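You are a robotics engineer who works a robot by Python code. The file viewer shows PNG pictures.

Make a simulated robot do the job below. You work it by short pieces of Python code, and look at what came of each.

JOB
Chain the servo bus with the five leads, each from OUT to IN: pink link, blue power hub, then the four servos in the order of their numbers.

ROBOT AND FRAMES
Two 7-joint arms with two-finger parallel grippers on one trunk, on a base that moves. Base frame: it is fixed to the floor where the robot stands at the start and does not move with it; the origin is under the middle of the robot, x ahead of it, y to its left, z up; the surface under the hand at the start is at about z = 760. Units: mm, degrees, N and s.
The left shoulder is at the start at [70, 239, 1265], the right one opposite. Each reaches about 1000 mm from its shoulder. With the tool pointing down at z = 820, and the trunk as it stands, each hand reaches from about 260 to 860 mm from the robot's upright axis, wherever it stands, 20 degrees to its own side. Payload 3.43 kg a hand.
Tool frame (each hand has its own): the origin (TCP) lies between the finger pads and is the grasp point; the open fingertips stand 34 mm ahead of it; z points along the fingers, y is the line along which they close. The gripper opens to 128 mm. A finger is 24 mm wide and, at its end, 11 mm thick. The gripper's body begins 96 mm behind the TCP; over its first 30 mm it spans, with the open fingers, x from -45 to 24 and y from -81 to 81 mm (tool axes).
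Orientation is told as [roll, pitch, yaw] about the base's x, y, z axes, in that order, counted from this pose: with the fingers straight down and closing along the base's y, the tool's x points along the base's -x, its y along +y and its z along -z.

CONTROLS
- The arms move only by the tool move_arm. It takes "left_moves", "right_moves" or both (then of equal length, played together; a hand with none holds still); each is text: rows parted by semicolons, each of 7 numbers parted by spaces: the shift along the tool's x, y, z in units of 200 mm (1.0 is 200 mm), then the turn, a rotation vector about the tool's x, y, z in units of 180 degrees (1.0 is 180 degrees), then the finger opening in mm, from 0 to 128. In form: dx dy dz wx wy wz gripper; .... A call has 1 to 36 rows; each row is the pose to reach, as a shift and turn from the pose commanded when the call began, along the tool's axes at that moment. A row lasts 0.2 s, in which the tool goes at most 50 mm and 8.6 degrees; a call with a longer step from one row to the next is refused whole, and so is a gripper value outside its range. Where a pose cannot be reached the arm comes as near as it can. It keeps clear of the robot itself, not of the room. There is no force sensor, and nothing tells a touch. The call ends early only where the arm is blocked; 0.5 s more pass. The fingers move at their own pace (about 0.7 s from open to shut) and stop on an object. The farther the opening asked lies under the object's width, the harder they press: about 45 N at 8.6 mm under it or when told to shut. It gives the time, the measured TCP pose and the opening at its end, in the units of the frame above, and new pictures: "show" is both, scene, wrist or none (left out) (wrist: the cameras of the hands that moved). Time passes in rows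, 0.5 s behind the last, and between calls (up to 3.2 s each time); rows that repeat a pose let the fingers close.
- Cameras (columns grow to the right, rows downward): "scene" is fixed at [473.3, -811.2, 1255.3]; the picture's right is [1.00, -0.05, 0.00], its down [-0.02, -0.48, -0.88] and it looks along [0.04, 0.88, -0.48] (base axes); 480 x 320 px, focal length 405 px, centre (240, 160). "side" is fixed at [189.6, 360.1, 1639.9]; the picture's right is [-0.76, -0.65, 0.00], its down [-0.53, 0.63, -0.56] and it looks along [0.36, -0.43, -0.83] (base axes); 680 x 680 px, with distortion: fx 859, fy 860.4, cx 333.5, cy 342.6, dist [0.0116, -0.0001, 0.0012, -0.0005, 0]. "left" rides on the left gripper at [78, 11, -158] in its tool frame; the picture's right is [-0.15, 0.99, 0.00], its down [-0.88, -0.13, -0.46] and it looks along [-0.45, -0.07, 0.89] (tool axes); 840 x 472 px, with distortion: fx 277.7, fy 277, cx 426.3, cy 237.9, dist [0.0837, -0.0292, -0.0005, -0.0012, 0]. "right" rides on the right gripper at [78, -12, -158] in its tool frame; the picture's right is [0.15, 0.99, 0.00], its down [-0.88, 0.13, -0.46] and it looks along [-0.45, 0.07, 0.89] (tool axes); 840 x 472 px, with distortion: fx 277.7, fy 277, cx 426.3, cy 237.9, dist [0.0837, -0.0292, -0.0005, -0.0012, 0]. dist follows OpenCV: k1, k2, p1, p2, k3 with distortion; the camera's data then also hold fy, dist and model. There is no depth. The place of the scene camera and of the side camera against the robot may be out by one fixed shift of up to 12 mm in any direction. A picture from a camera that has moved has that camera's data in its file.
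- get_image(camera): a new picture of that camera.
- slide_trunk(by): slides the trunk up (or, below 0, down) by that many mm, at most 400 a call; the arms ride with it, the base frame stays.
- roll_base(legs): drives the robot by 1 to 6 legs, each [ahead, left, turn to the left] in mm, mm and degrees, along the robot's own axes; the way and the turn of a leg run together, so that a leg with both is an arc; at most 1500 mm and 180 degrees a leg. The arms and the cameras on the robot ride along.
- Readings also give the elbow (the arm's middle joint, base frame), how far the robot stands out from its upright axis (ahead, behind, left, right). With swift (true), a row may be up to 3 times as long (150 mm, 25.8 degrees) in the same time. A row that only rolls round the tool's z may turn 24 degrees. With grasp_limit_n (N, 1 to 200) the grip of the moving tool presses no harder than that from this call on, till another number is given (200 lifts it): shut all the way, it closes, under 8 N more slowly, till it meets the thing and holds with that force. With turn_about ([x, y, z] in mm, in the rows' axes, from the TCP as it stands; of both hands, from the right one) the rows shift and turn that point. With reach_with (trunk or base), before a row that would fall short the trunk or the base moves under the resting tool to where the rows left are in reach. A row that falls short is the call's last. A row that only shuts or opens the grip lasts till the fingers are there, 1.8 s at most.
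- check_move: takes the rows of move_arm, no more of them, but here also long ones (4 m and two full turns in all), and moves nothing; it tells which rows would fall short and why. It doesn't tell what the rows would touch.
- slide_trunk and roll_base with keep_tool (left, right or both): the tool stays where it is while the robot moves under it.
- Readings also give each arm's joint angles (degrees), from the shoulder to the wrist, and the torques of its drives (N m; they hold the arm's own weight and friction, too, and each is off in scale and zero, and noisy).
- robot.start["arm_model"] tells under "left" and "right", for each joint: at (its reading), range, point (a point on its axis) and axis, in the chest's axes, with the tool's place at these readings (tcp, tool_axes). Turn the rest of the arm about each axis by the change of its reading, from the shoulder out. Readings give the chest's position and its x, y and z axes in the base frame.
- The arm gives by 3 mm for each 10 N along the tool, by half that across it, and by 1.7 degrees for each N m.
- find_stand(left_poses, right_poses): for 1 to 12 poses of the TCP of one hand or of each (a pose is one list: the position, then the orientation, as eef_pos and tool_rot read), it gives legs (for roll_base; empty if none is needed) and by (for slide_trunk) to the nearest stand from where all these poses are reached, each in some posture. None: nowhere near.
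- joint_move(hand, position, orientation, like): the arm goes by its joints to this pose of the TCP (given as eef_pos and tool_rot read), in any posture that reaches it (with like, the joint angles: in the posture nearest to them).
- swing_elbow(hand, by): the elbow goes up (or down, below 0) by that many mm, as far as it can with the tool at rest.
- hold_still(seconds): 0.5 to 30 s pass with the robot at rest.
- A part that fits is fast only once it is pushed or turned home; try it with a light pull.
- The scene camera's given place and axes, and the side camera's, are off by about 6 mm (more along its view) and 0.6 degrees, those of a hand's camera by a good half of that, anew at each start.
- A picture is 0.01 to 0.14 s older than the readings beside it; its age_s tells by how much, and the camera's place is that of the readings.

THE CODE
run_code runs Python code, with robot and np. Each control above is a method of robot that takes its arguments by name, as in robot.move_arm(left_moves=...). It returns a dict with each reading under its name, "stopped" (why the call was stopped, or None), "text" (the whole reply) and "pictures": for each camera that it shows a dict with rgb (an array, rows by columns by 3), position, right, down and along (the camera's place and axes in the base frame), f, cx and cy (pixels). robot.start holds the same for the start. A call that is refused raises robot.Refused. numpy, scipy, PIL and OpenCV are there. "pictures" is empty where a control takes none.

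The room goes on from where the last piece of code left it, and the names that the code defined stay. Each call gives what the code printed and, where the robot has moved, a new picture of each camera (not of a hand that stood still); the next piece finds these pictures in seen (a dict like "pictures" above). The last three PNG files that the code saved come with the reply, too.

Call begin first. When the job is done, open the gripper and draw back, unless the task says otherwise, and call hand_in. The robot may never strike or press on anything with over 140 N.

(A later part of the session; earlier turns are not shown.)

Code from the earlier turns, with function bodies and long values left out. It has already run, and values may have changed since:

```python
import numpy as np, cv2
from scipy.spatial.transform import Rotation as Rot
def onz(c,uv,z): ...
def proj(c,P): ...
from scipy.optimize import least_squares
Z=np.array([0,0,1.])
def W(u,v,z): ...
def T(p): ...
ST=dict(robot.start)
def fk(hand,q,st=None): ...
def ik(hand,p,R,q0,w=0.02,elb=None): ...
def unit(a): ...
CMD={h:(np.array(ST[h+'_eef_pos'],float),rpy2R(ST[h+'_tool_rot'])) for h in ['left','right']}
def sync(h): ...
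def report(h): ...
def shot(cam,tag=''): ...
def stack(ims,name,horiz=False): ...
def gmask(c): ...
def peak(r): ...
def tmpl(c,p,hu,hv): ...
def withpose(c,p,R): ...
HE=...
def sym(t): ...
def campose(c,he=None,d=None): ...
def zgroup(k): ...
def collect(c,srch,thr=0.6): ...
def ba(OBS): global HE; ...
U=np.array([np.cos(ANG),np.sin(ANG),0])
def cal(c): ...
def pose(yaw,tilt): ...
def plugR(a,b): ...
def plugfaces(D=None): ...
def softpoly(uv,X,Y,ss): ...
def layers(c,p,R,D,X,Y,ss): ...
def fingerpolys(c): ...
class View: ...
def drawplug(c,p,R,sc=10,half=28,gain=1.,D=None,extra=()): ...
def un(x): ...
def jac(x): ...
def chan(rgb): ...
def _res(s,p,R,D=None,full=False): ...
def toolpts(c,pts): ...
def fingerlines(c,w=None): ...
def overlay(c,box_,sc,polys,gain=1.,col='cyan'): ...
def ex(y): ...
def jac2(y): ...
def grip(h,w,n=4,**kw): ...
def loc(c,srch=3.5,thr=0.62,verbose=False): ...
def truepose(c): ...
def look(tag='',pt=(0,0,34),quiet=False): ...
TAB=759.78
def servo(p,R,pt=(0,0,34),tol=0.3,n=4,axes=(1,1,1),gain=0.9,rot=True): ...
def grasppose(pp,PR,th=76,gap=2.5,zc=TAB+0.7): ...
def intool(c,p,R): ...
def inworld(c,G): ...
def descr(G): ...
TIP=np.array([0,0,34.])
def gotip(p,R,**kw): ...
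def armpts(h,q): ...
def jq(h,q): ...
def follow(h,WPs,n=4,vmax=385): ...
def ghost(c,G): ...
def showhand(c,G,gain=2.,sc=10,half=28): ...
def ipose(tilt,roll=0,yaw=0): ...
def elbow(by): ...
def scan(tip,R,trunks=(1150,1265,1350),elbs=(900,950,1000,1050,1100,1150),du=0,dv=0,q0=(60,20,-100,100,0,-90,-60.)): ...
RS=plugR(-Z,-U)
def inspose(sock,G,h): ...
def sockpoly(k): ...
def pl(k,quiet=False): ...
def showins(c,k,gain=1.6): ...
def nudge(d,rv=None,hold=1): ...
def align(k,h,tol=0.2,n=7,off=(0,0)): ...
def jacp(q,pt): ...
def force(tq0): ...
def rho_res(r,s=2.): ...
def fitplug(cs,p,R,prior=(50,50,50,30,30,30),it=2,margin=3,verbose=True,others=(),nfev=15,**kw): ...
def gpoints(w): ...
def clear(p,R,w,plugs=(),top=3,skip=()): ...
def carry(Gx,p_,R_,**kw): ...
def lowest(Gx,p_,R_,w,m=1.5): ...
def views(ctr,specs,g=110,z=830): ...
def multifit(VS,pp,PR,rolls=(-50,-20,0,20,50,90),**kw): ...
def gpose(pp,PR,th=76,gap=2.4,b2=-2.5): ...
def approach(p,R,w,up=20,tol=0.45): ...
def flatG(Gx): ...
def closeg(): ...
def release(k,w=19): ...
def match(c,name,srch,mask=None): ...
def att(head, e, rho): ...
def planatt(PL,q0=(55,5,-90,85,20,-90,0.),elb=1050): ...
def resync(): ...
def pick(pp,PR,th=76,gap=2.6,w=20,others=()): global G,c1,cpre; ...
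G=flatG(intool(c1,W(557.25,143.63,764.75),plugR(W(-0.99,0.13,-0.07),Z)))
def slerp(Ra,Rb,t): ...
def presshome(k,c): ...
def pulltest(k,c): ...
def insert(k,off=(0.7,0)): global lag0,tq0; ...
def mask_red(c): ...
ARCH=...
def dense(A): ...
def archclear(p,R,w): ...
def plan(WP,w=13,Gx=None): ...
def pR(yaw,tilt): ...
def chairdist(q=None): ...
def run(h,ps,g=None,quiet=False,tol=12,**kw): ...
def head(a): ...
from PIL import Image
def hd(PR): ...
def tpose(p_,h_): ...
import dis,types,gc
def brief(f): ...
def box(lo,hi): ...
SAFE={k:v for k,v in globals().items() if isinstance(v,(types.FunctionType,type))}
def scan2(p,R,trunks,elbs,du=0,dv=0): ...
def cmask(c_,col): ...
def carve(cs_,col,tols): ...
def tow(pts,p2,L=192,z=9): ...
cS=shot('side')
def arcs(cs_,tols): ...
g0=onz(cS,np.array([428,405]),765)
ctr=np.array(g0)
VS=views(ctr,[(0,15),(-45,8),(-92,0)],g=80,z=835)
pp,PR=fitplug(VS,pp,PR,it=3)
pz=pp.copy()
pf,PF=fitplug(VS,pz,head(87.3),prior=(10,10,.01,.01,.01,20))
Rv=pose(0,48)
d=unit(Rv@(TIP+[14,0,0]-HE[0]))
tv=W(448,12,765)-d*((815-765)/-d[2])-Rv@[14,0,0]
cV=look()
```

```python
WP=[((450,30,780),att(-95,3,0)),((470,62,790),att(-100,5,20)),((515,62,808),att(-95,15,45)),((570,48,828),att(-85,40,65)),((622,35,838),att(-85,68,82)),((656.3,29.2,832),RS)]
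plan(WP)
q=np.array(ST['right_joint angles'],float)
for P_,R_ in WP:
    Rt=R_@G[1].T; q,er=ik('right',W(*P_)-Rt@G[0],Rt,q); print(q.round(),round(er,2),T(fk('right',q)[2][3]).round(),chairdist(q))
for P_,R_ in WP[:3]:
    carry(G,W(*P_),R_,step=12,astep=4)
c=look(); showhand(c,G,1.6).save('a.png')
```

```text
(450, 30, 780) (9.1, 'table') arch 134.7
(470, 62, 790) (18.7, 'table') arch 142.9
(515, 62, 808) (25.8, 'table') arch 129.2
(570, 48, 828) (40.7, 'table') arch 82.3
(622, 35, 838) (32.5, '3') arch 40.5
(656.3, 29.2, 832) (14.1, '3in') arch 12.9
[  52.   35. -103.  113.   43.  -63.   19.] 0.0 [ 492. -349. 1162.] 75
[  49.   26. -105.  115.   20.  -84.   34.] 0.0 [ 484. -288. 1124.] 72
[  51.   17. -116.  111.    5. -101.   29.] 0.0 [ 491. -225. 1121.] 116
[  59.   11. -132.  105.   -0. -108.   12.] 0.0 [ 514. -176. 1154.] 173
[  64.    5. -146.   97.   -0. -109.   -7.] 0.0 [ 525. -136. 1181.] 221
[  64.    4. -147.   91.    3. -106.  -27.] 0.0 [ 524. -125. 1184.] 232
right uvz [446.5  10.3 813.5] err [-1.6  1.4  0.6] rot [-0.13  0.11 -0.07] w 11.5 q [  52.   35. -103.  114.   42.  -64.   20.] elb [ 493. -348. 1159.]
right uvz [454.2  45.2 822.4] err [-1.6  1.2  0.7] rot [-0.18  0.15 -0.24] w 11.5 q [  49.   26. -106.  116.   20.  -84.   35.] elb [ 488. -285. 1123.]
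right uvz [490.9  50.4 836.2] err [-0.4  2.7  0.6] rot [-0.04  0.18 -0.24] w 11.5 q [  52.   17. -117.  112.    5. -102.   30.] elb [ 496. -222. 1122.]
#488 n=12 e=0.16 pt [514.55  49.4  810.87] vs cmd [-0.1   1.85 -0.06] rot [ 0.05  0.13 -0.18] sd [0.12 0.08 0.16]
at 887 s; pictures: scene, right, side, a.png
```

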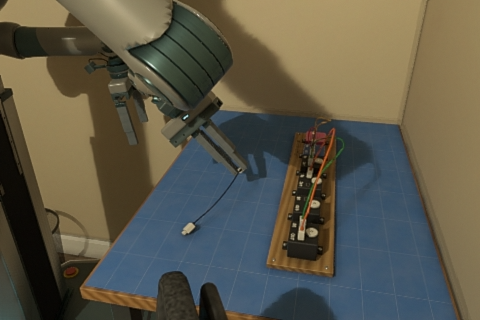

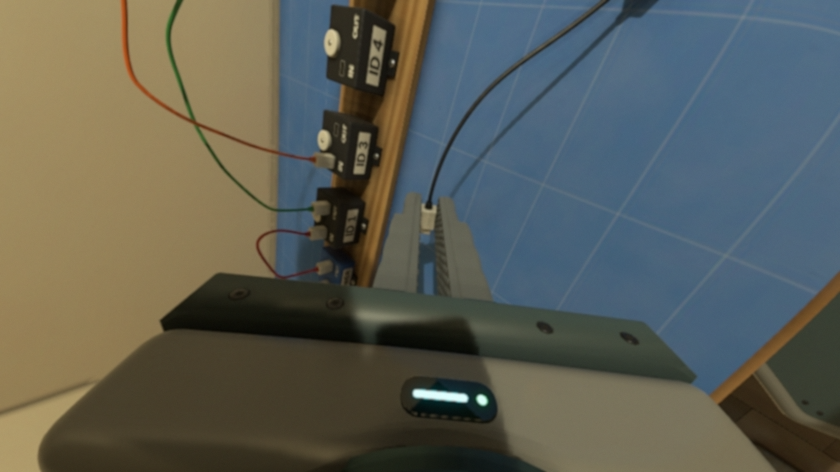

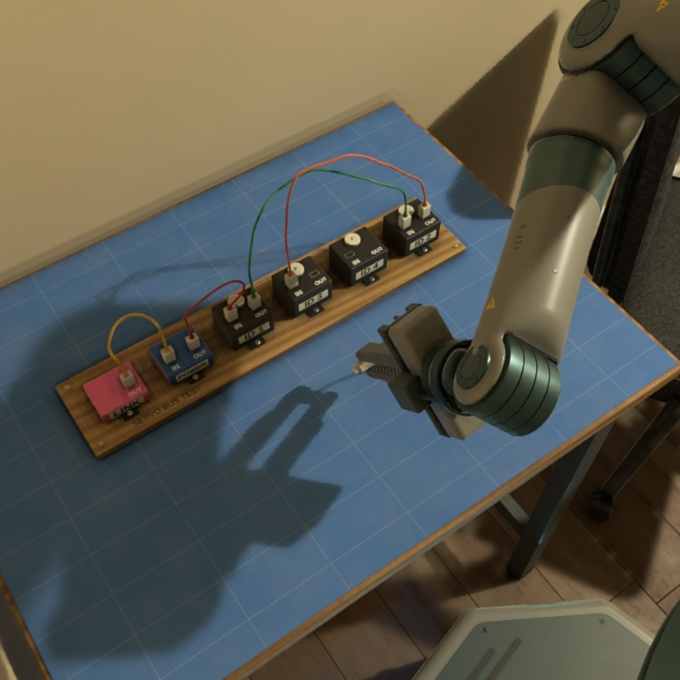

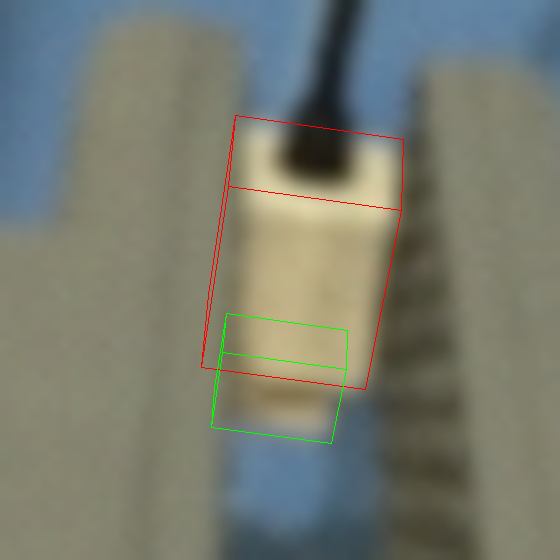

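```python
WP[4]=((622,35,834),att(-85,68,82)); WP[5]=((656.3,29.2,826),RS)
plan(WP[3:])
for P_,R_ in WP[3:]:
    carry(G,W(*P_),R_,step=10,astep=4,hold=1)
c=look(); showhand(c,G,2).save('a.png')
```

```text
(570, 48, 828) (40.7, 'table') arch 82.3
(622, 35, 834) (29.1, '3') arch 39.7
(656.3, 29.2, 826) (9.8, '3in') arch 12.9
right uvz [542.5  37.  853.1] err [0.3 0.4 0.1] rot [-0.09 -0.07 -0.16] w 11.5 q [  57.   13. -129.  105.   -4. -108.    8.] elb [ 508. -191. 1140.]
right uvz [590.3  29.  856.6] err [-0.8  1.2 -0.3] rot [-0.01 -0.09 -0.01] w 11.5 q [  54.   16. -129.   98.  -18. -107.  -24.] elb [ 502. -210. 1129.]
right uvz [624.9  31.1 848.8] err [ 0.3  1.9 -0.1] rot [ 0.   -0.03  0.01] w 11.5 q [  52.   16. -124.   91.  -20. -103.  -48.] elb [ 496. -215. 1122.]
#489 n=11 e=0.05 pt [657.47  31.31 841.01] vs cmd [-0.12  2.11  0.32] rot [-0.02  0.03  0.03] sd [0.08 0.09 0.06]
at 894 s; pictures: scene, right, side, a.png
```

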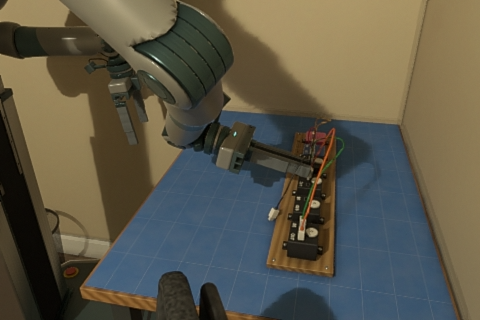

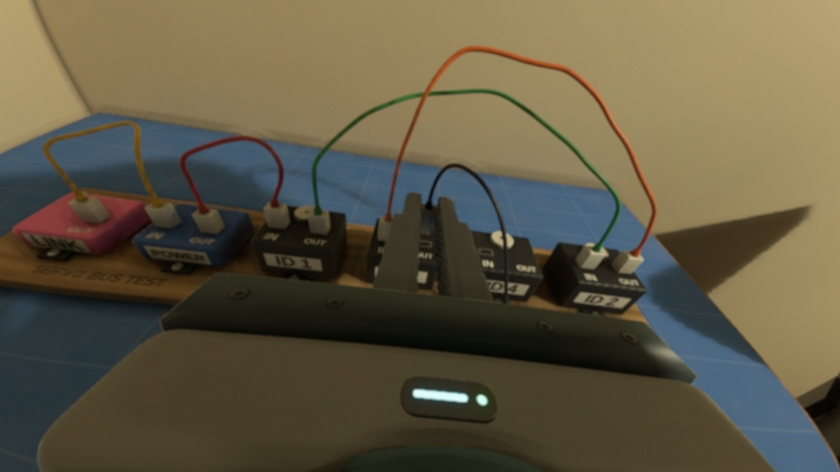

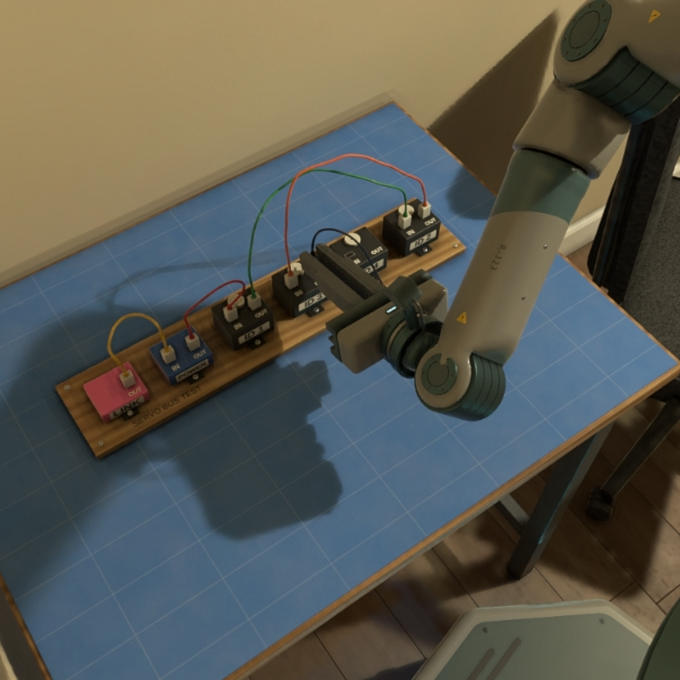

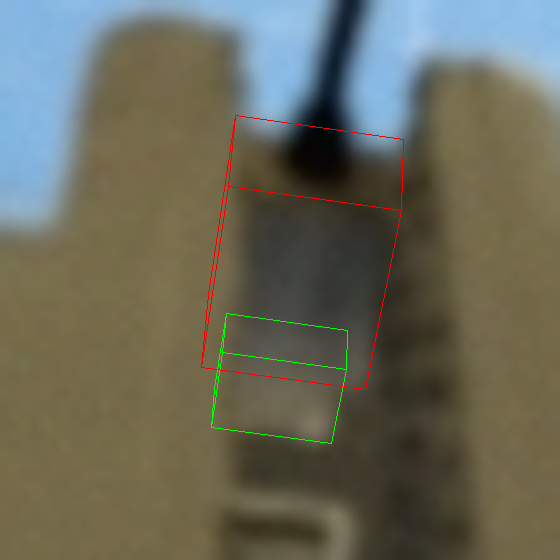

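```python
resync()
ok=insert('3out',(0.6,0)); print(ok, chairdist())
```

```text
right uvz [624.9  29.7 842.4] err [-0.3  0.5 -0.6] rot [-0.05 -0.03  0.02] w 11.5 q [  50.   17. -121.   90.  -22. -101.  -51.] elb [ 483. -223. 1106.]
 #491 n=11 nose du,dv  0.42  0.19  shoulder h 13.80 rot [-0.02  0.05 -0.02] lag [-0.17  0.19 -0.2 ] tq [22.62, 1.71, 6.22, 3.6, -0.7, -0.13, 0.48] 11.5
 #492 n=11 nose du,dv  0.70 -0.83  shoulder h 10.90 rot [-0.   -0.05 -0.01] lag [-0.01 -0.72 -0.3 ] tq [22.65, 0.8, 5.84, 3.7, -0.62, -0.18, 0.45] 11.5
 #493 n=10 nose du,dv  0.33  0.18  shoulder h 10.69 rot [0.01 0.01 0.04] lag [-0.31 -0.21 -0.15] tq [22.29, 1.22, 7.36, 4.09, -0.61, -0.37, 0.47] 11.5
 #494 n=12 nose du,dv  0.34 -0.61  shoulder h  9.76 rot [0.   0.04 0.03] lag [-0.46 -0.88 -0.84] tq [22.39, 1.17, 6.38, 3.96, -0.54, -0.42, 0.35] 11.5
 #495 n=12 nose du,dv  0.85 -0.15  shoulder h 10.86 rot [0.02 0.01 0.06] lag [-0.11 -0.79 -0.07] tq [22.76, 0.93, 5.94, 4.02, -0.74, -0.26, 0.4] 11.5
 #496 n=11 nose du,dv  0.50 -0.01  shoulder h 10.76 rot [-0.    0.04  0.01] lag [-0.31 -0.74  0.17] tq [22.4, 0.67, 6.47, 4.45, -0.7, -0.25, 0.47] 11.5
  #499 n=11 du  0.09 dv -0.59 h  7.98 lag  0.6 Fz   2.2 w 11.5
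  #500 n=10 du  0.10 dv -0.53 h  6.95 lag  0.8 Fz   2.7 w 11.5
  #501 n=11 du  0.13 dv -0.41 h  6.46 lag  1.5 Fz   4.0 w 11.5
  #502 n=10 du  0.11 dv -0.29 h  5.89 lag  2.1 Fz   6.3 w 11.5
  #503 n=11 du  0.15 dv -0.16 h  5.14 lag  2.6 Fz   7.3 w 11.5
  #504 n=10 du  0.15 dv  0.05 h  4.29 lag  2.9 Fz   9.5 w 11.5
  #505 n=10 du  0.19 dv  0.31 h  2.71 lag  2.6 Fz   8.3 w 11.5
  #506 n=12 du  0.18 dv  0.21 h  1.02 lag  2.1 Fz   8.4 w 11.5
  #507 n=12 du  0.20 dv  0.28 h  0.52 lag  2.8 Fz   9.7 w 11.5
  #508 n=11 du  0.22 dv  0.28 h  0.46 lag  3.9 Fz  12.4 w 11.5
  #509 n=12 du  0.19 dv  0.25 h  0.42 lag  5.1 Fz  16.0 w 11.5
  #510 n=12 du  0.22 dv  0.25 h  0.39 lag  6.2 Fz  18.6 w 11.5
  pull: h 0.51 (was 0.39) Fz -2.5
  press again: h 0.52 Fz 10.5
  rest: h 0.47 Fz 3.4
True 112
at 909 s; pictures: scene, right, side, a.png
```

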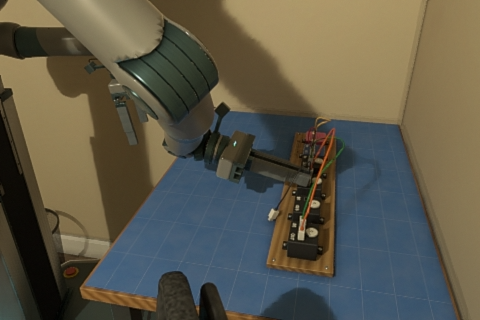

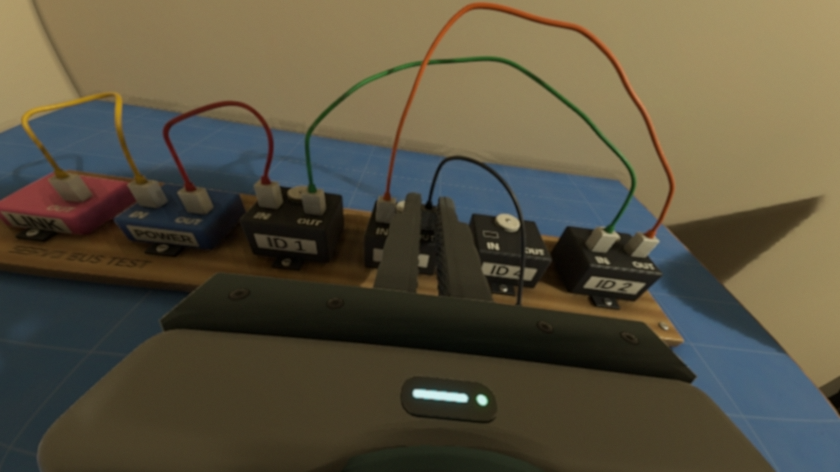

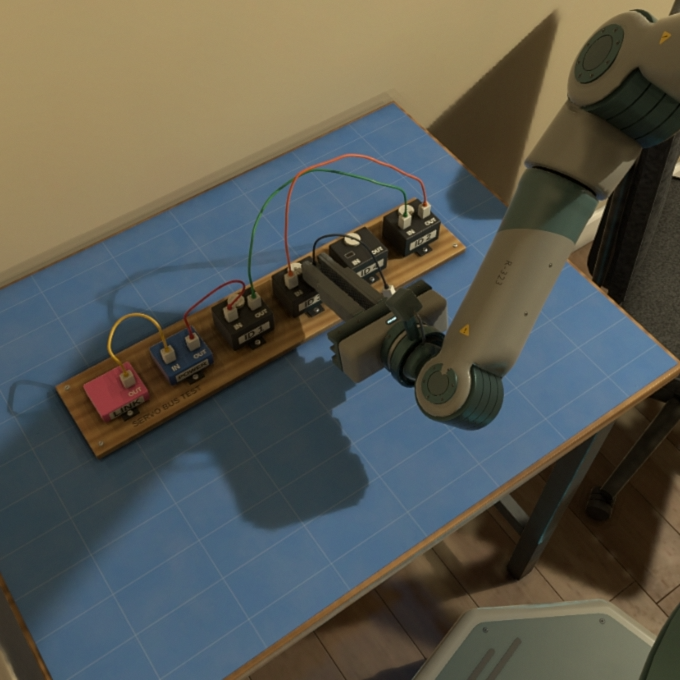

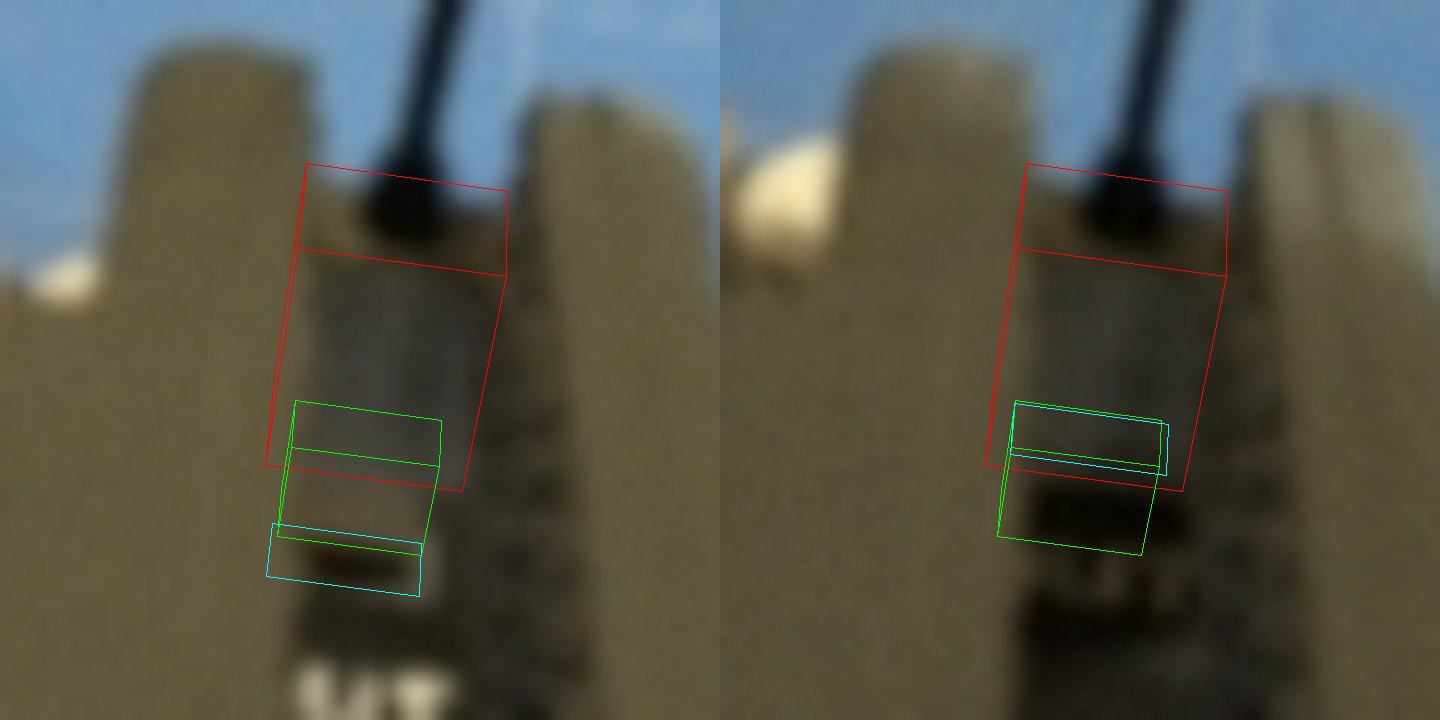

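```python
c=release('3out',18)
gotip(W(585,30,860),pose(6,64),g=30,step=12,astep=4,hold=1,quiet=True)
cS=shot('side'); cN=shot('scene')
ctr=W(592,-52,772)
def vpose(ctr,yaw,tilt,z):
    R=pose(yaw,tilt); d=unit(R@(TIP+[14,0,0]-HE[0])); return ctr-d*((z-ctr[2])/-d[2])-R@[14,0,0],R
specs=[(5,55,820),(40,35,825),(-35,30,830),(0,18,845)]
for y_,t_,z_ in specs:
    tp,R=vpose(ctr,y_,t_,z_); print(T(tp).round(),clear(tp-R@TIP,R,70,top=2),archclear(tp-R@TIP,R,70))
```

```text
right uvz [598.   28.1 838.2] err [-0.4 -1.9  0.4] rot [-0.02  0.07  0.22] w 17.6 q [  46.   17. -118.   91.  -26. -103.  -53.] elb [ 463. -232. 1089.]
#517 n=11 e=0.08 pt [631.03  29.33 829.13] vs cmd [-0.3  -0.64 -0.44] rot [0.02 0.11 0.17] sd [0.08 0.11 0.07]
[547. -52. 809.] [(38.9, 'table'), (63.0, 'board')] 99.1
[568. -68. 817.] [(34.9, '2'), (41.3, 'board')] 52.1
[573. -35. 823.] [(36.5, '4'), (40.7, '3')] 80.1
[578. -48. 841.] [(60.0, '2'), (60.0, '4')] 71.1
at 914 s; pictures: scene, right, side, b.png
```

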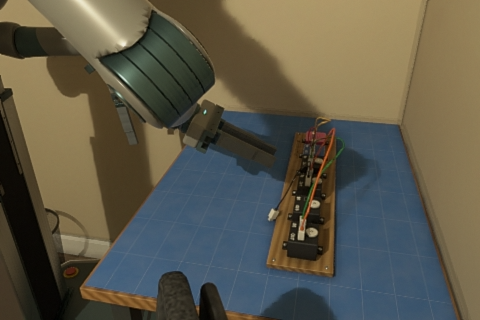

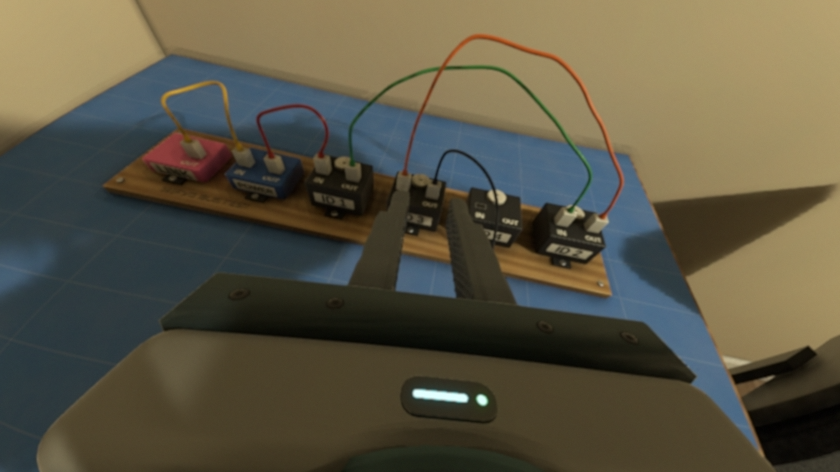

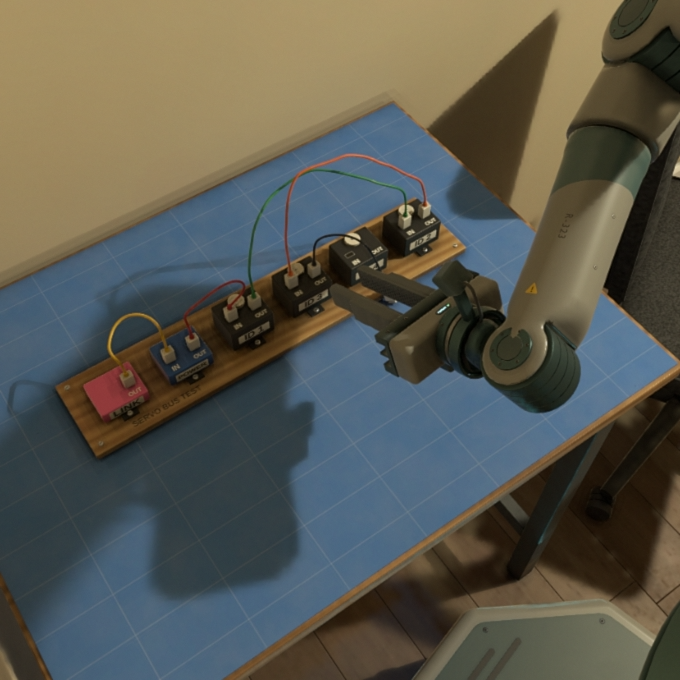

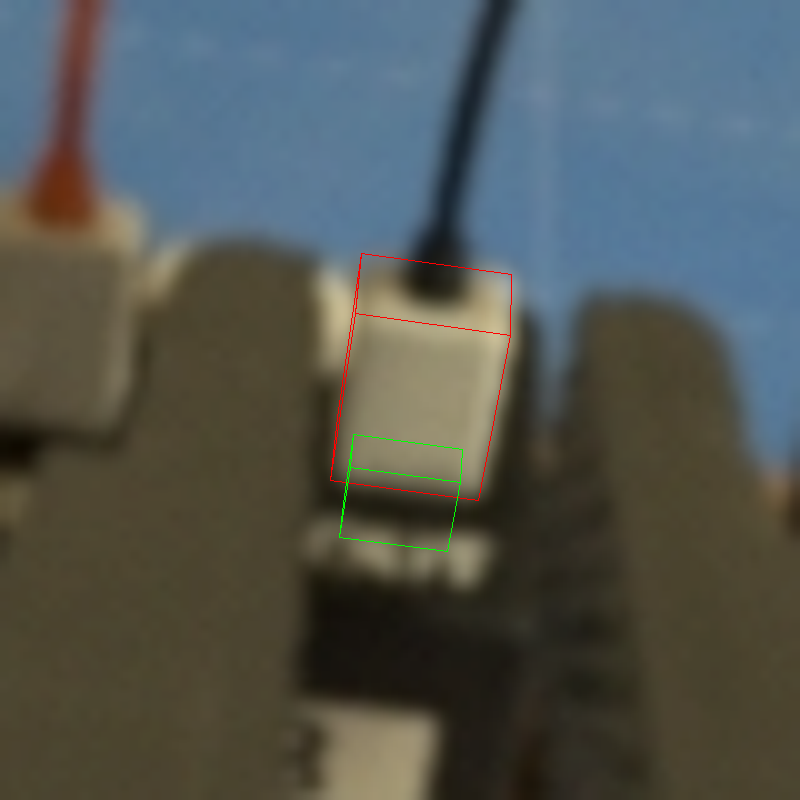

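```python
VS=[]
gotip(W(545,0,850),pose(5,55),g=70,step=15,astep=5,quiet=True)
for y_,t_,z_ in [(5,52,830),(40,35,835),(0,18,850),(-35,28,840)]:
    tp,R=vpose(ctr,y_,t_,z_); gotip(tp,R,step=15,astep=5,hold=2); VS.append(look(quiet=True)); print(VS[-1]['n'],chairdist())
    if chairdist()<60: elbow(35); resync()
def cropat(c_,P,half=40,sc=8,gain=1.4):
    x,y=proj(c_,P).round().astype(int); return Image.fromarray(np.clip(c_['rgb']*float(gain),0,255).astype(np.uint8)).crop((x-half,y-half,x+half,y+half)).resize((2*half*sc,2*half*sc),Image.BICUBIC)
stack([cropat(c_,ctr,36,6) for c_ in VS],'a.png',True)
```

```text
right uvz [515.7 -55.  839.3] err [-0.8 -0.4 -0.6] rot [ 0.05  0.1  -0.21] w 69.8 q [  47.   34. -118.  118.  -16.  -96.  -59.] elb [ 471. -346. 1127.]
   chair gap 51
23 51
chest axes: [[1.0, -0.0029, -0.0016], [0.0029, 1.0, -0.0001], [0.0016, 0.0001, 1.0]]
right uvz [515.9 -54.8 839.6] err [-0.6 -0.2 -0.3] rot [ 0.19 -0.08  0.05] w 69.8 q [  58.   27. -134.  118.   -9.  -99.  -45.] elb [ 515. -292. 1162.]
right uvz [550.6 -83.3 854.1] err [ 0.1 -1.4 -0.7] rot [-0.    0.26 -0.07] w 69.8 q [  65.   49. -124.  120.    0.  -50.  -89.] elb [ 492. -437. 1248.]
28 113
right uvz [565.6 -47.7 877.7] err [-1.8 -0.1 -0.3] rot [-0.38 -0.    0.09] w 69.8 q [  68.   37. -112.  116.   38.  -74.  -71.] elb [ 536. -354. 1240.]
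25 151
right uvz [561.  -26.  863.1] err [ 0.4 -0.7 -0.3] rot [-0.33 -0.01 -0.03] w 69.8 q [  59.   26. -104.  108.   36.  -97.  -38.] elb [ 527. -275. 1179.]
21 119
at 925 s; pictures: scene, right, side, a.png
```

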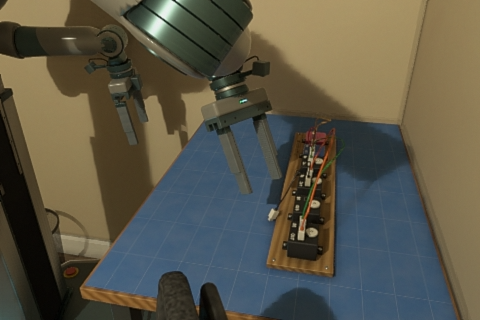

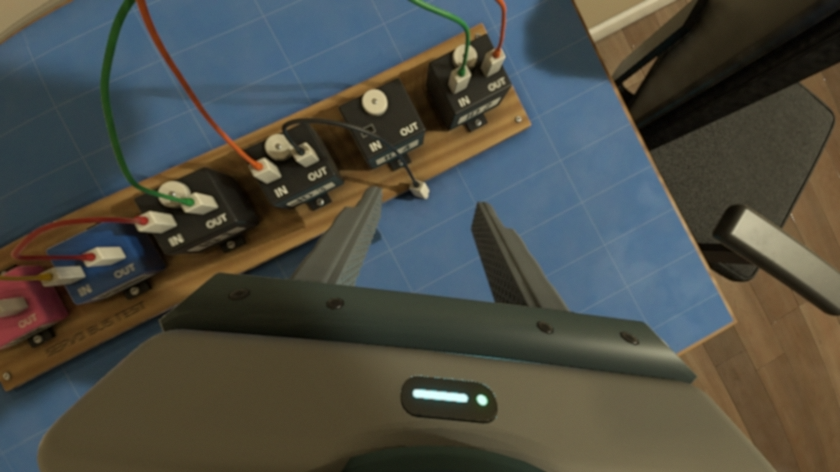

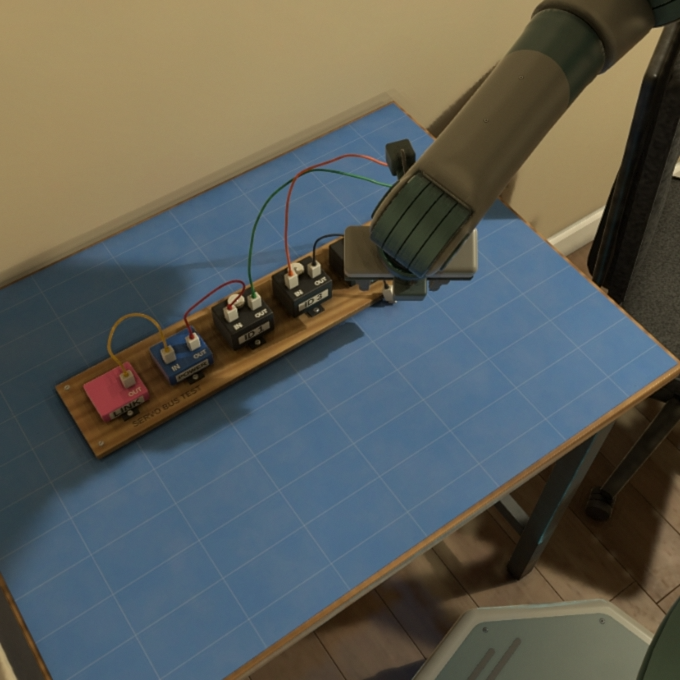

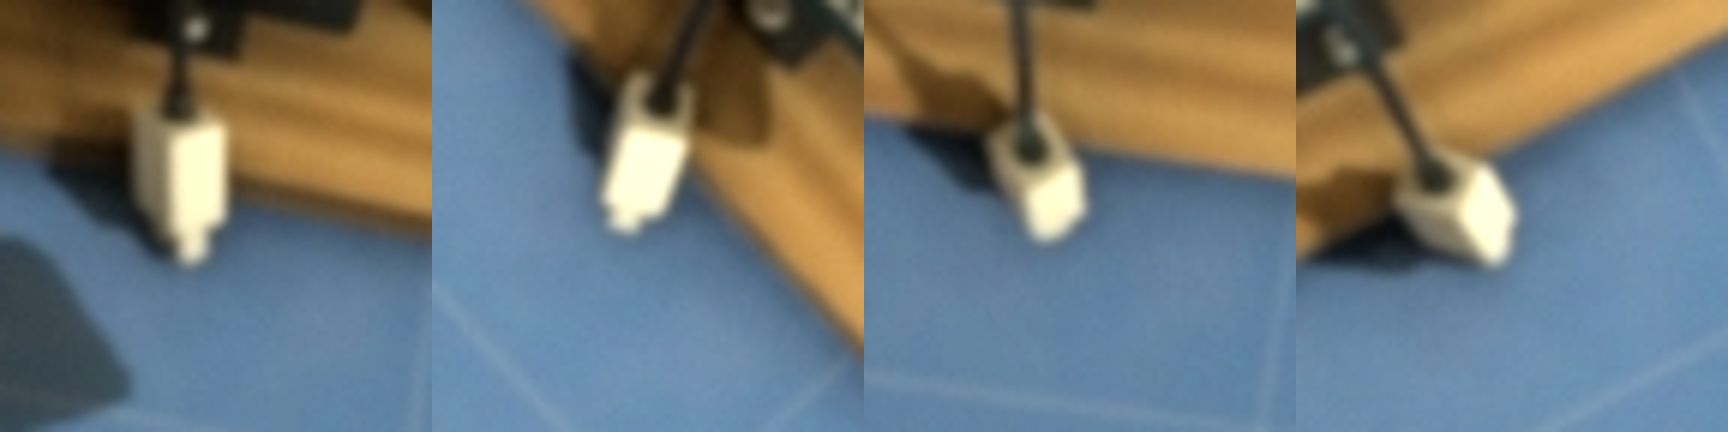

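```python
def tri(cs_,uvs):
    f=lambda x:np.concatenate([proj(c_,x)-u_ for c_,u_ in zip(cs_,uvs)])
    r_=least_squares(f,ctr); return r_.x,r_.fun.std()
def unc(c_,P,xy,half=36,sc=6):
    x,y=proj(c_,P).round().astype(int); return np.array([x-half,y-half])+np.array(xy)/sc-0.5
N_,e1=tri(VS,[unc(c_,ctr,x) for c_,x in zip(VS,[(190,255),(190,225),(186,228),(199,250)])])
E_,e2=tri(VS,[unc(c_,ctr,x) for c_,x in zip(VS,[(178,112),(230,103),(166,147),(141,180)])])
print(T(N_),e1,T(E_),e2,np.linalg.norm(N_-E_))
a=unit(N_-E_); p0=E_+a*17.4; b0=unit(Z-a*(a@Z)); R0=plugR(a,b0)
res=multifit(VS,p0,R0,rolls=(-75,-50,50,75),it=3)
_,pp,PR=res[0]
print('heading',hd(PR),'pitch',np.degrees(np.arcsin(PR[2,0])),'w',T(PR[:,1]).round(2),'b',T(PR[:,2]).round(2))
allp=np.vstack([P for P,_ in sum(plugfaces(),[])])@PR.T+pp; print('lowest',allp[:,2].min()-TAB, 'umax',T(allp)[:,0].max())
stack([drawplug(c_,pp,PR,9,24,1.2) for c_ in VS],'a.png',True)
```

```text
[590.1  -47.75 762.77] 0.29455177393273524 [601.89 -41.62 784.66] 0.1402736226364856 25.61136767826743
plug [595.37 -44.97 767.87] a [-0.41 -0.18 -0.9 ] b [ 0.57 -0.82 -0.1 ] rms 1.62 sd [0.13 0.12 0.05 0.45 0.23 0.37]
plug [595.19 -44.96 767.53] a [-0.25 -0.28 -0.93] b [-0.39 -0.85  0.36] rms 2.62 sd [0.18 0.14 0.1  0.49 0.36 0.44]
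plug [595.33 -44.94 767.97] a [-0.41 -0.18 -0.9 ] b [-0.57  0.81  0.1 ] rms 1.61 sd [0.13 0.08 0.1  0.45 0.3  0.33]
plug [595.33 -44.94 767.97] a [-0.41 -0.18 -0.9 ] b [-0.57  0.81  0.1 ] rms 1.60 sd [0.13 0.11 0.07 0.45 0.26 0.36]
heading -156.09774134179818 pitch -63.697895727645616 w [-0.71 -0.55  0.43] b [-0.57  0.81  0.1 ]
lowest -1.162298234008631 umax 609.701727370576
at 925 s; pictures: a.png
```

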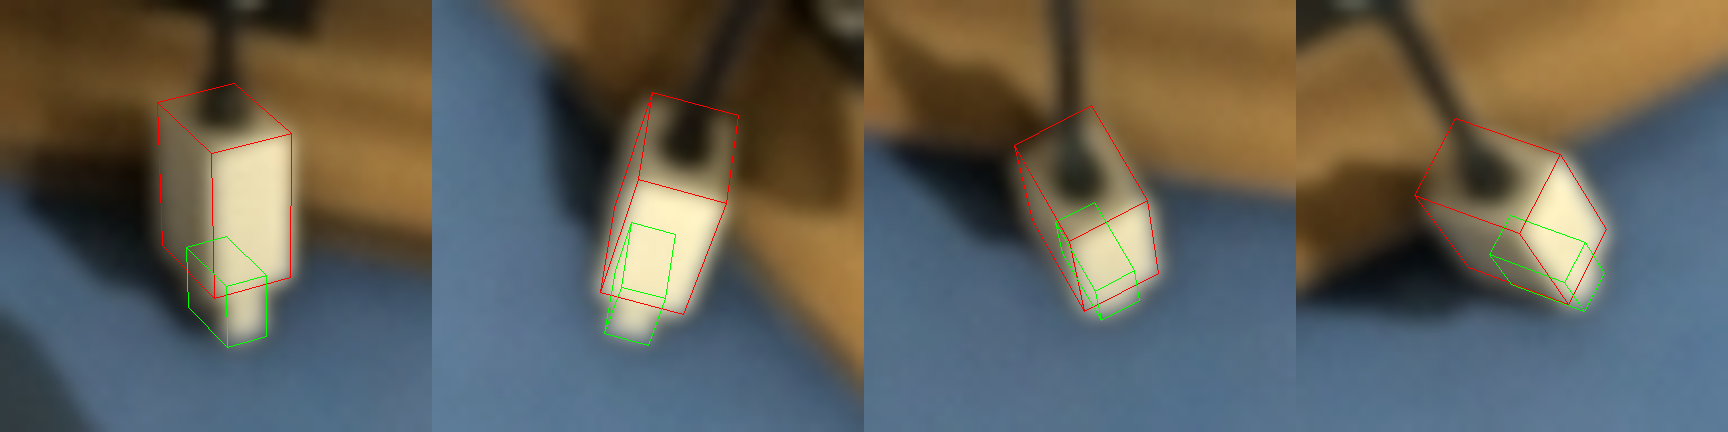

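```python
a,w_,b_=PR[:,0],PR[:,1],PR[:,2]
if w_[2]<0: w_,b_=-w_,-b_
best=[]
for al in (0,15,30,45):
    z_=unit(-w_*np.cos(np.radians(al))+a*np.sin(np.radians(al)))
    for s_ in (1,-1):
        y_=s_*b_; x_=np.cross(y_,z_); R=np.stack([x_,y_,z_],1)
        if (R[:,0]@U)<0: continue
        for da in (-11,-14,-17):
            for dz in (0,2,4):
                tp=pp+a*da+z_*dz; cl=clear(tp-R@TIP,R,18,[(pp,PR)],3)
                print(al,da,dz,T(z_).round(2),cl,archclear(tp-R@TIP,R,18))
```

```text
0 -11 0 [ 0.71  0.55 -0.43] [(-5.0, 'board'), (4.3, 'plug0'), (5.4, 'table')] 73.3
0 -11 2 [ 0.71  0.55 -0.43] [(-5.9, 'board'), (4.3, 'plug0'), (4.5, 'table')] 72.5
0 -11 4 [ 0.71  0.55 -0.43] [(-6.8, 'board'), (3.7, 'table'), (4.3, 'plug0')] 71.8
0 -14 0 [ 0.71  0.55 -0.43] [(-2.3, 'board'), (4.3, 'plug0'), (8.1, 'table')] 71.7
0 -14 2 [ 0.71  0.55 -0.43] [(-3.2, 'board'), (4.3, 'plug0'), (7.2, 'table')] 70.9
0 -14 4 [ 0.71  0.55 -0.43] [(-4.1, 'board'), (4.3, 'plug0'), (6.3, 'table')] 70.2
0 -17 0 [ 0.71  0.55 -0.43] [(0.3, 'board'), (4.3, 'plug0'), (10.8, 'table')] 70.1
0 -17 2 [ 0.71  0.55 -0.43] [(-0.5, 'board'), (4.3, 'plug0'), (9.9, 'table')] 69.4
0 -17 4 [ 0.71  0.55 -0.43] [(-1.4, 'board'), (4.3, 'plug0'), (9.0, 'table')] 68.7
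15 -11 0 [ 0.58  0.49 -0.65] [(-3.3, 'board'), (4.3, 'plug0'), (7.1, 'table')] 66.1
15 -11 2 [ 0.58  0.49 -0.65] [(-4.5, 'board'), (4.3, 'plug0'), (5.8, 'table')] 65.7
15 -11 4 [ 0.58  0.49 -0.65] [(-5.7, 'board'), (4.3, 'plug0'), (4.5, 'table')] 65.3
15 -14 0 [ 0.58  0.49 -0.65] [(-0.6, 'board'), (4.3, 'plug0'), (9.8, 'table')] 64.8
15 -14 2 [ 0.58  0.49 -0.65] [(-1.9, 'board'), (4.3, 'plug0'), (8.5, 'table')] 64.4
15 -14 4 [ 0.58  0.49 -0.65] [(-3.2, 'board'), (4.3, 'plug0'), (7.2, 'table')] 64.0
15 -17 0 [ 0.58  0.49 -0.65] [(2.1, 'board'), (4.3, 'plug0'), (12.5, 'table')] 63.7
15 -17 2 [ 0.58  0.49 -0.65] [(0.8, 'board'), (4.3, 'plug0'), (11.2, 'table')] 63.2
15 -17 4 [ 0.58  0.49 -0.65] [(-0.5, 'board'), (4.3, 'plug0'), (9.9, '4tab')] 62.8
30 -11 0 [ 0.42  0.39 -0.82] [(-1.0, 'board'), (4.3, 'plug0'), (9.4, 'table')] 56.4
30 -11 2 [ 0.42  0.39 -0.82] [(-2.6, 'board'), (4.3, 'plug0'), (7.7, '4tab')] 54.7
30 -11 4 [ 0.42  0.39 -0.82] [(-3.4, 'board'), (4.3, 'plug0'), (5.8, '4tab')] 52.9
30 -14 0 [ 0.42  0.39 -0.82] [(1.7, 'board'), (4.3, 'plug0'), (11.1, '4tab')] 56.7
30 -14 2 [ 0.42  0.39 -0.82] [(0.0, 'board'), (4.3, 'plug0'), (9.2, '4tab')] 54.9
30 -14 4 [ 0.42  0.39 -0.82] [(-1.6, 'board'), (4.3, 'plug0'), (7.3, '4tab')] 53.1
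30 -17 0 [ 0.42  0.39 -0.82] [(4.3, 'plug0'), (4.4, 'board'), (12.6, '4tab')] 57.0
30 -17 2 [ 0.42  0.39 -0.82] [(2.7, 'board'), (4.3, 'plug0'), (10.6, '4tab')] 55.2
30 -17 4 [ 0.42  0.39 -0.82] [(1.1, 'board'), (4.3, 'plug0'), (8.7, '4tab')] 53.4
45 -11 0 [ 0.22  0.26 -0.94] [(1.8, 'board'), (4.3, 'plug0'), (6.6, '4tab')] 34.1
45 -11 2 [ 0.22  0.26 -0.94] [(-0.1, 'board'), (4.3, 'plug0'), (4.9, '4tab')] 32.4
45 -11 4 [ 0.22  0.26 -0.94] [(-1.6, 'board'), (3.5, '4tab'), (4.3, 'plug0')] 30.8
45 -14 0 [ 0.22  0.26 -0.94] [(4.3, 'plug0'), (4.5, 'board'), (8.5, '4tab')] 34.6
45 -14 2 [ 0.22  0.26 -0.94] [(2.6, 'board'), (4.3, 'plug0'), (6.6, '4tab')] 32.9
45 -14 4 [ 0.22  0.26 -0.94] [(0.7, 'board'), (4.3, 'plug0'), (4.7, '4tab')] 31.4
45 -17 0 [ 0.22  0.26 -0.94] [(4.3, 'plug0'), (7.2, 'board'), (10.5, '4tab')] 35.3
45 -17 2 [ 0.22  0.26 -0.94] [(4.3, 'plug0'), (5.3, 'board'), (8.6, '4tab')] 33.5
45 -17 4 [ 0.22  0.26 -0.94] [(3.4, 'board'), (4.3, 'plug0'), (6.7, '4tab')] 31.8
at 925 s; pictures: none, as the robot has not moved
```

```python
al=47; z_=unit(-w_*np.cos(np.radians(al))+a*np.sin(np.radians(al)))
for s_ in (1,-1):
    y_=s_*b_; x_=np.cross(y_,z_); R_=np.stack([x_,y_,z_],1)
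    if R_[:,0]@U>0: R=R_
tp=pp+a*-11.8; print(clear(tp-R@TIP,R,19,[(pp,PR)],3))
q,er=ik('right',tp-R@TIP,R,np.array(ST['right_joint angles'],float)); print(q.round(),er)
resync()
gotip(tp-z_*55+W(-8,0,0),R,g=19,step=15,astep=5,hold=1); print(chairdist())
c=approach(tp-R@TIP,R,19,tol=0.7)
drawplug(c,pp,PR,10,30,1.3,extra=fingerlines(c)).save('a.png')
```

```text
[(2.9, 'board'), (4.8, 'plug0'), (6.8, '4tab')]
[  78.   34. -135.  102.   37.  -33.  -96.] 0.017844803492951613
NO LANDMARKS
right hand would fall short: row 15, 16, 17, 18, 19, 20, 21, 22, 23, 24, 25, 26, 27, 28, 29, 30, 31, 32, 33, 34, 35, 36 (row 15: joint 6 at its end (1 is at the shoulder); short by 5.0 mm and 5.0 degrees; the last pose is in reach with the trunk moved by -300.0 mm; with reach_with the robot looks for a place from which the rows are in reach)
Traceback (most recent call last):
  File "code136", line 9, in <module>
    gotip(tp-z_*55+W(-8,0,0),R,g=19,step=15,astep=5,hold=1); print(chairdist())
    ~~~~~^^^^^^^^^^^^^^^^^^^^^^^^^^^^^^^^^^^^^^^^^^^^^^^^^^
  File "code23", line 3, in gotip
    def gotip(p,R,**kw): return goto('right',np.array(p)-R@TIP,R,about=TIP,**kw)
                                ~~~~^^^^^^^^^^^^^^^^^^^^^^^^^^^^^^^^^^^^^^^^^^^^
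  File "code80", line 9, in run
    r=_run2(h,ps,g,quiet,tol,**kw)
  File "code75", line 8, in run
    if 'every row is in reach' not in t: print(t); raise RuntimeError('would fall short; nothing moved')
                                                   ^^^^^^^^^^^^^^^^^^^^^^^^^^^^^^^^^^^^^^^^^^^^^^^^^^^^^
RuntimeError: would fall short; nothing moved
at 925 s; pictures: scene, side
```

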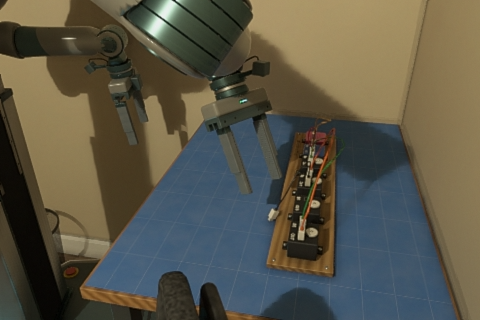

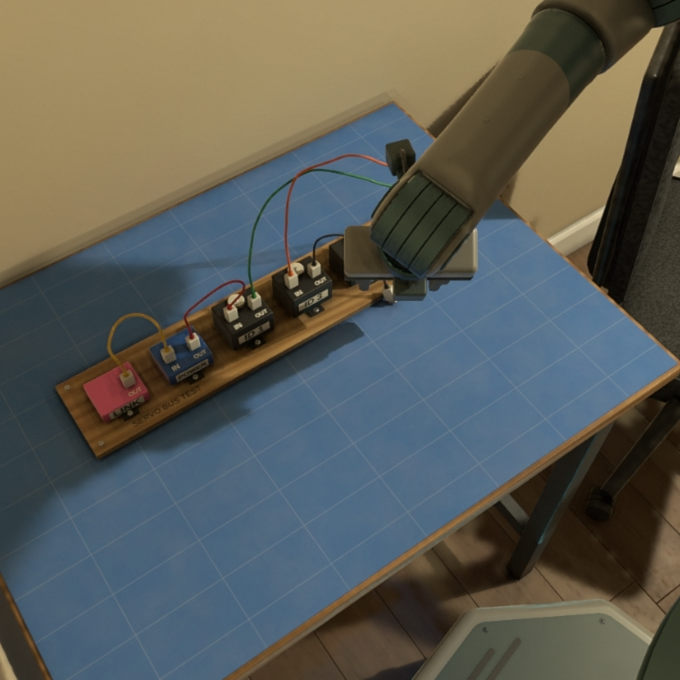

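```python
def gl(code):
    s_=set(i.argval for i in dis.get_instructions(code) if i.opname=='LOAD_GLOBAL')
    for k_ in code.co_consts:
        if isinstance(k_,types.CodeType): s_|=gl(k_)
    return s_
use={}
for n,f in list(globals().items()):
    if isinstance(f,types.FunctionType) and f.__globals__ is globals():
        for g_ in gl(f.__code__):
            if g_ in globals() and not isinstance(globals()[g_],(types.FunctionType,types.ModuleType,type)): use.setdefault(g_,[]).append(n)
for g_,v_ in sorted(use.items()): print(g_,type(globals()[g_]).__name__,v_[:6])
print([k for k,v in SAFE.items() if globals()[k] is not v])
```

```text
AM dict ['fk', 'ik', 'sols']
ARC dict ['arcs']
ARCH list ['archclear']
C1 ndarray ['grasppose', 'descr']
C2 ndarray ['gpose']
CAL list ['ba']
CH ndarray ['chairdist']
CMD dict ['sync', 'path', 'rows', 'report', 'goto', 'rel']
DEV dict ['ba', 'cal', 'loc', 'truepose']
DIM dict ['plugfaces', 'un', 'pl']
G tuple ['pl', 'showins', 'nudge', 'force', 'insert', 'planatt']
GRIP dict ['check', 'closeg', '_run', '_run2']
HE list ['gmask', 'campose', 'ba', 'cal', 'fingerpolys', 'toolpts']
HE0 list ['ba']
LAMF float ['_res']
LM dict ['match', 'collect', 'ba', 'loc', '_match']
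OBST list ['clear']
R ndarray ['un']
R0 ndarray ['rpy2R', 'R2rpy']
RES float ['tmpl', '_match']
RS ndarray ['inspose', 'pl', 'insert', 'release']
SDT ndarray ['force']
SEATED list ['clear', 'release']
SHOTS list ['shot']
SOCK dict ['inspose', 'sockpoly', 'pl', 'clear', 'insert', 'release']
ST dict ['fk', 'upd', 'meas', 'report', 'run', 'shot']
TAB float ['lowest', 'pick', 'tpose']
TIP ndarray ['gotip', 'scan', 'views', 'vpose']
TP dict ['_match']
TT ndarray ['W', 'T', 'rect', 'ba', 'loc']
U ndarray ['pose', 'ipose', 'carve']
V ndarray ['carve']
Z ndarray ['Rz', 'pose', 'grasppose', 'inspose', 'lowest', 'approach']
c1 dict ['pick']
cpre dict ['pick']
ctr ndarray ['tri']
free list ['ex', 'jac2']
lag0 float64 ['insert', 'presshome', 'pulltest']
names set ['un']
p ndarray ['un']
rng Generator ['sols']
robot Robot ['check', 'shot', 'jmove', 'follow', 'elbow', '_run']
tq0 ndarray ['presshome', 'pulltest']
['tri', 'carve']
at 925 s; pictures: none, as the robot has not moved
```

```python
R0=np.diag([-1.,1.,-1.])
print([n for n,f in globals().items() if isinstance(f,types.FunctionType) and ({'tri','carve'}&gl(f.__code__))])
sync('right'); pf_,Rf_,_=fk('right',ST['right_joint angles'])
print(np.degrees(Rot.from_matrix(Rf_@CMD['right'][1].T).magnitude()), T(pf_-CMD['right'][0]))
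c=look(); resync(); report('right')
print(np.degrees(Rot.from_matrix(pose(-35,28)@CMD['right'][1].T).magnitude()))
```

```text
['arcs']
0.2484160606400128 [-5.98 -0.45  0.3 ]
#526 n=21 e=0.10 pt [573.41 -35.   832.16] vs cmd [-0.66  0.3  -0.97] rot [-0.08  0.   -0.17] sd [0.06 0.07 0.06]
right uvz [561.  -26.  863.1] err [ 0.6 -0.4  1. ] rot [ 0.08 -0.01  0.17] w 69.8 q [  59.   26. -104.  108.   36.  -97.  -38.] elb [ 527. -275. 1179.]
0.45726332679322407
at 925 s; pictures: none, as the robot has not moved
```

```python
print(clear(tp-R@TIP,R,19,[(pp,PR)],3))
gotip(tp-z_*55+W(-8,0,0),R,g=19,step=15,astep=5,hold=1); print(chairdist())
c=approach(tp-R@TIP,R,19,tol=0.7)
drawplug(c,pp,PR,10,30,1.3,extra=fingerlines(c)).save('a.png')
```

```text
[(2.9, 'board'), (4.8, 'plug0'), (6.8, '4tab')]
right uvz [576.  -64.8 862.9] err [ 0.8 -0.2 -0.3] rot [ 0.22 -0.03  0.08] w 18.8 q [  76.   44. -125.  113.   40.  -44. -105.] elb [ 532. -393. 1294.]
163
right uvz [589.8 -55.1 829.7] err [-0.   0.9 -0.2] rot [ 0.22 -0.03  0.38] w 18.8 q [  73.   40. -125.  106.   40.  -40. -106.] elb [ 541. -376. 1274.]
  servo #528 n=22 err [ 0.08 -0.95  0.11] rot [-0.28  0.01 -0.42]
  servo #529 n=22 err [ 0.06 -0.36 -0.72] rot [0.13 0.06 0.05]
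  servo #530 n=22 err [ 0.07 -0.12 -0.02] rot [0.16 0.06 0.07]
  servo #531 n=20 err [ 0.65  0.36 -2.95] rot [0.18 0.06 0.05]
  servo #532 n=20 err [0.02 0.11 0.07] rot [0.18 0.05 0.06]
at 934 s; pictures: scene, right, side, a.png
```

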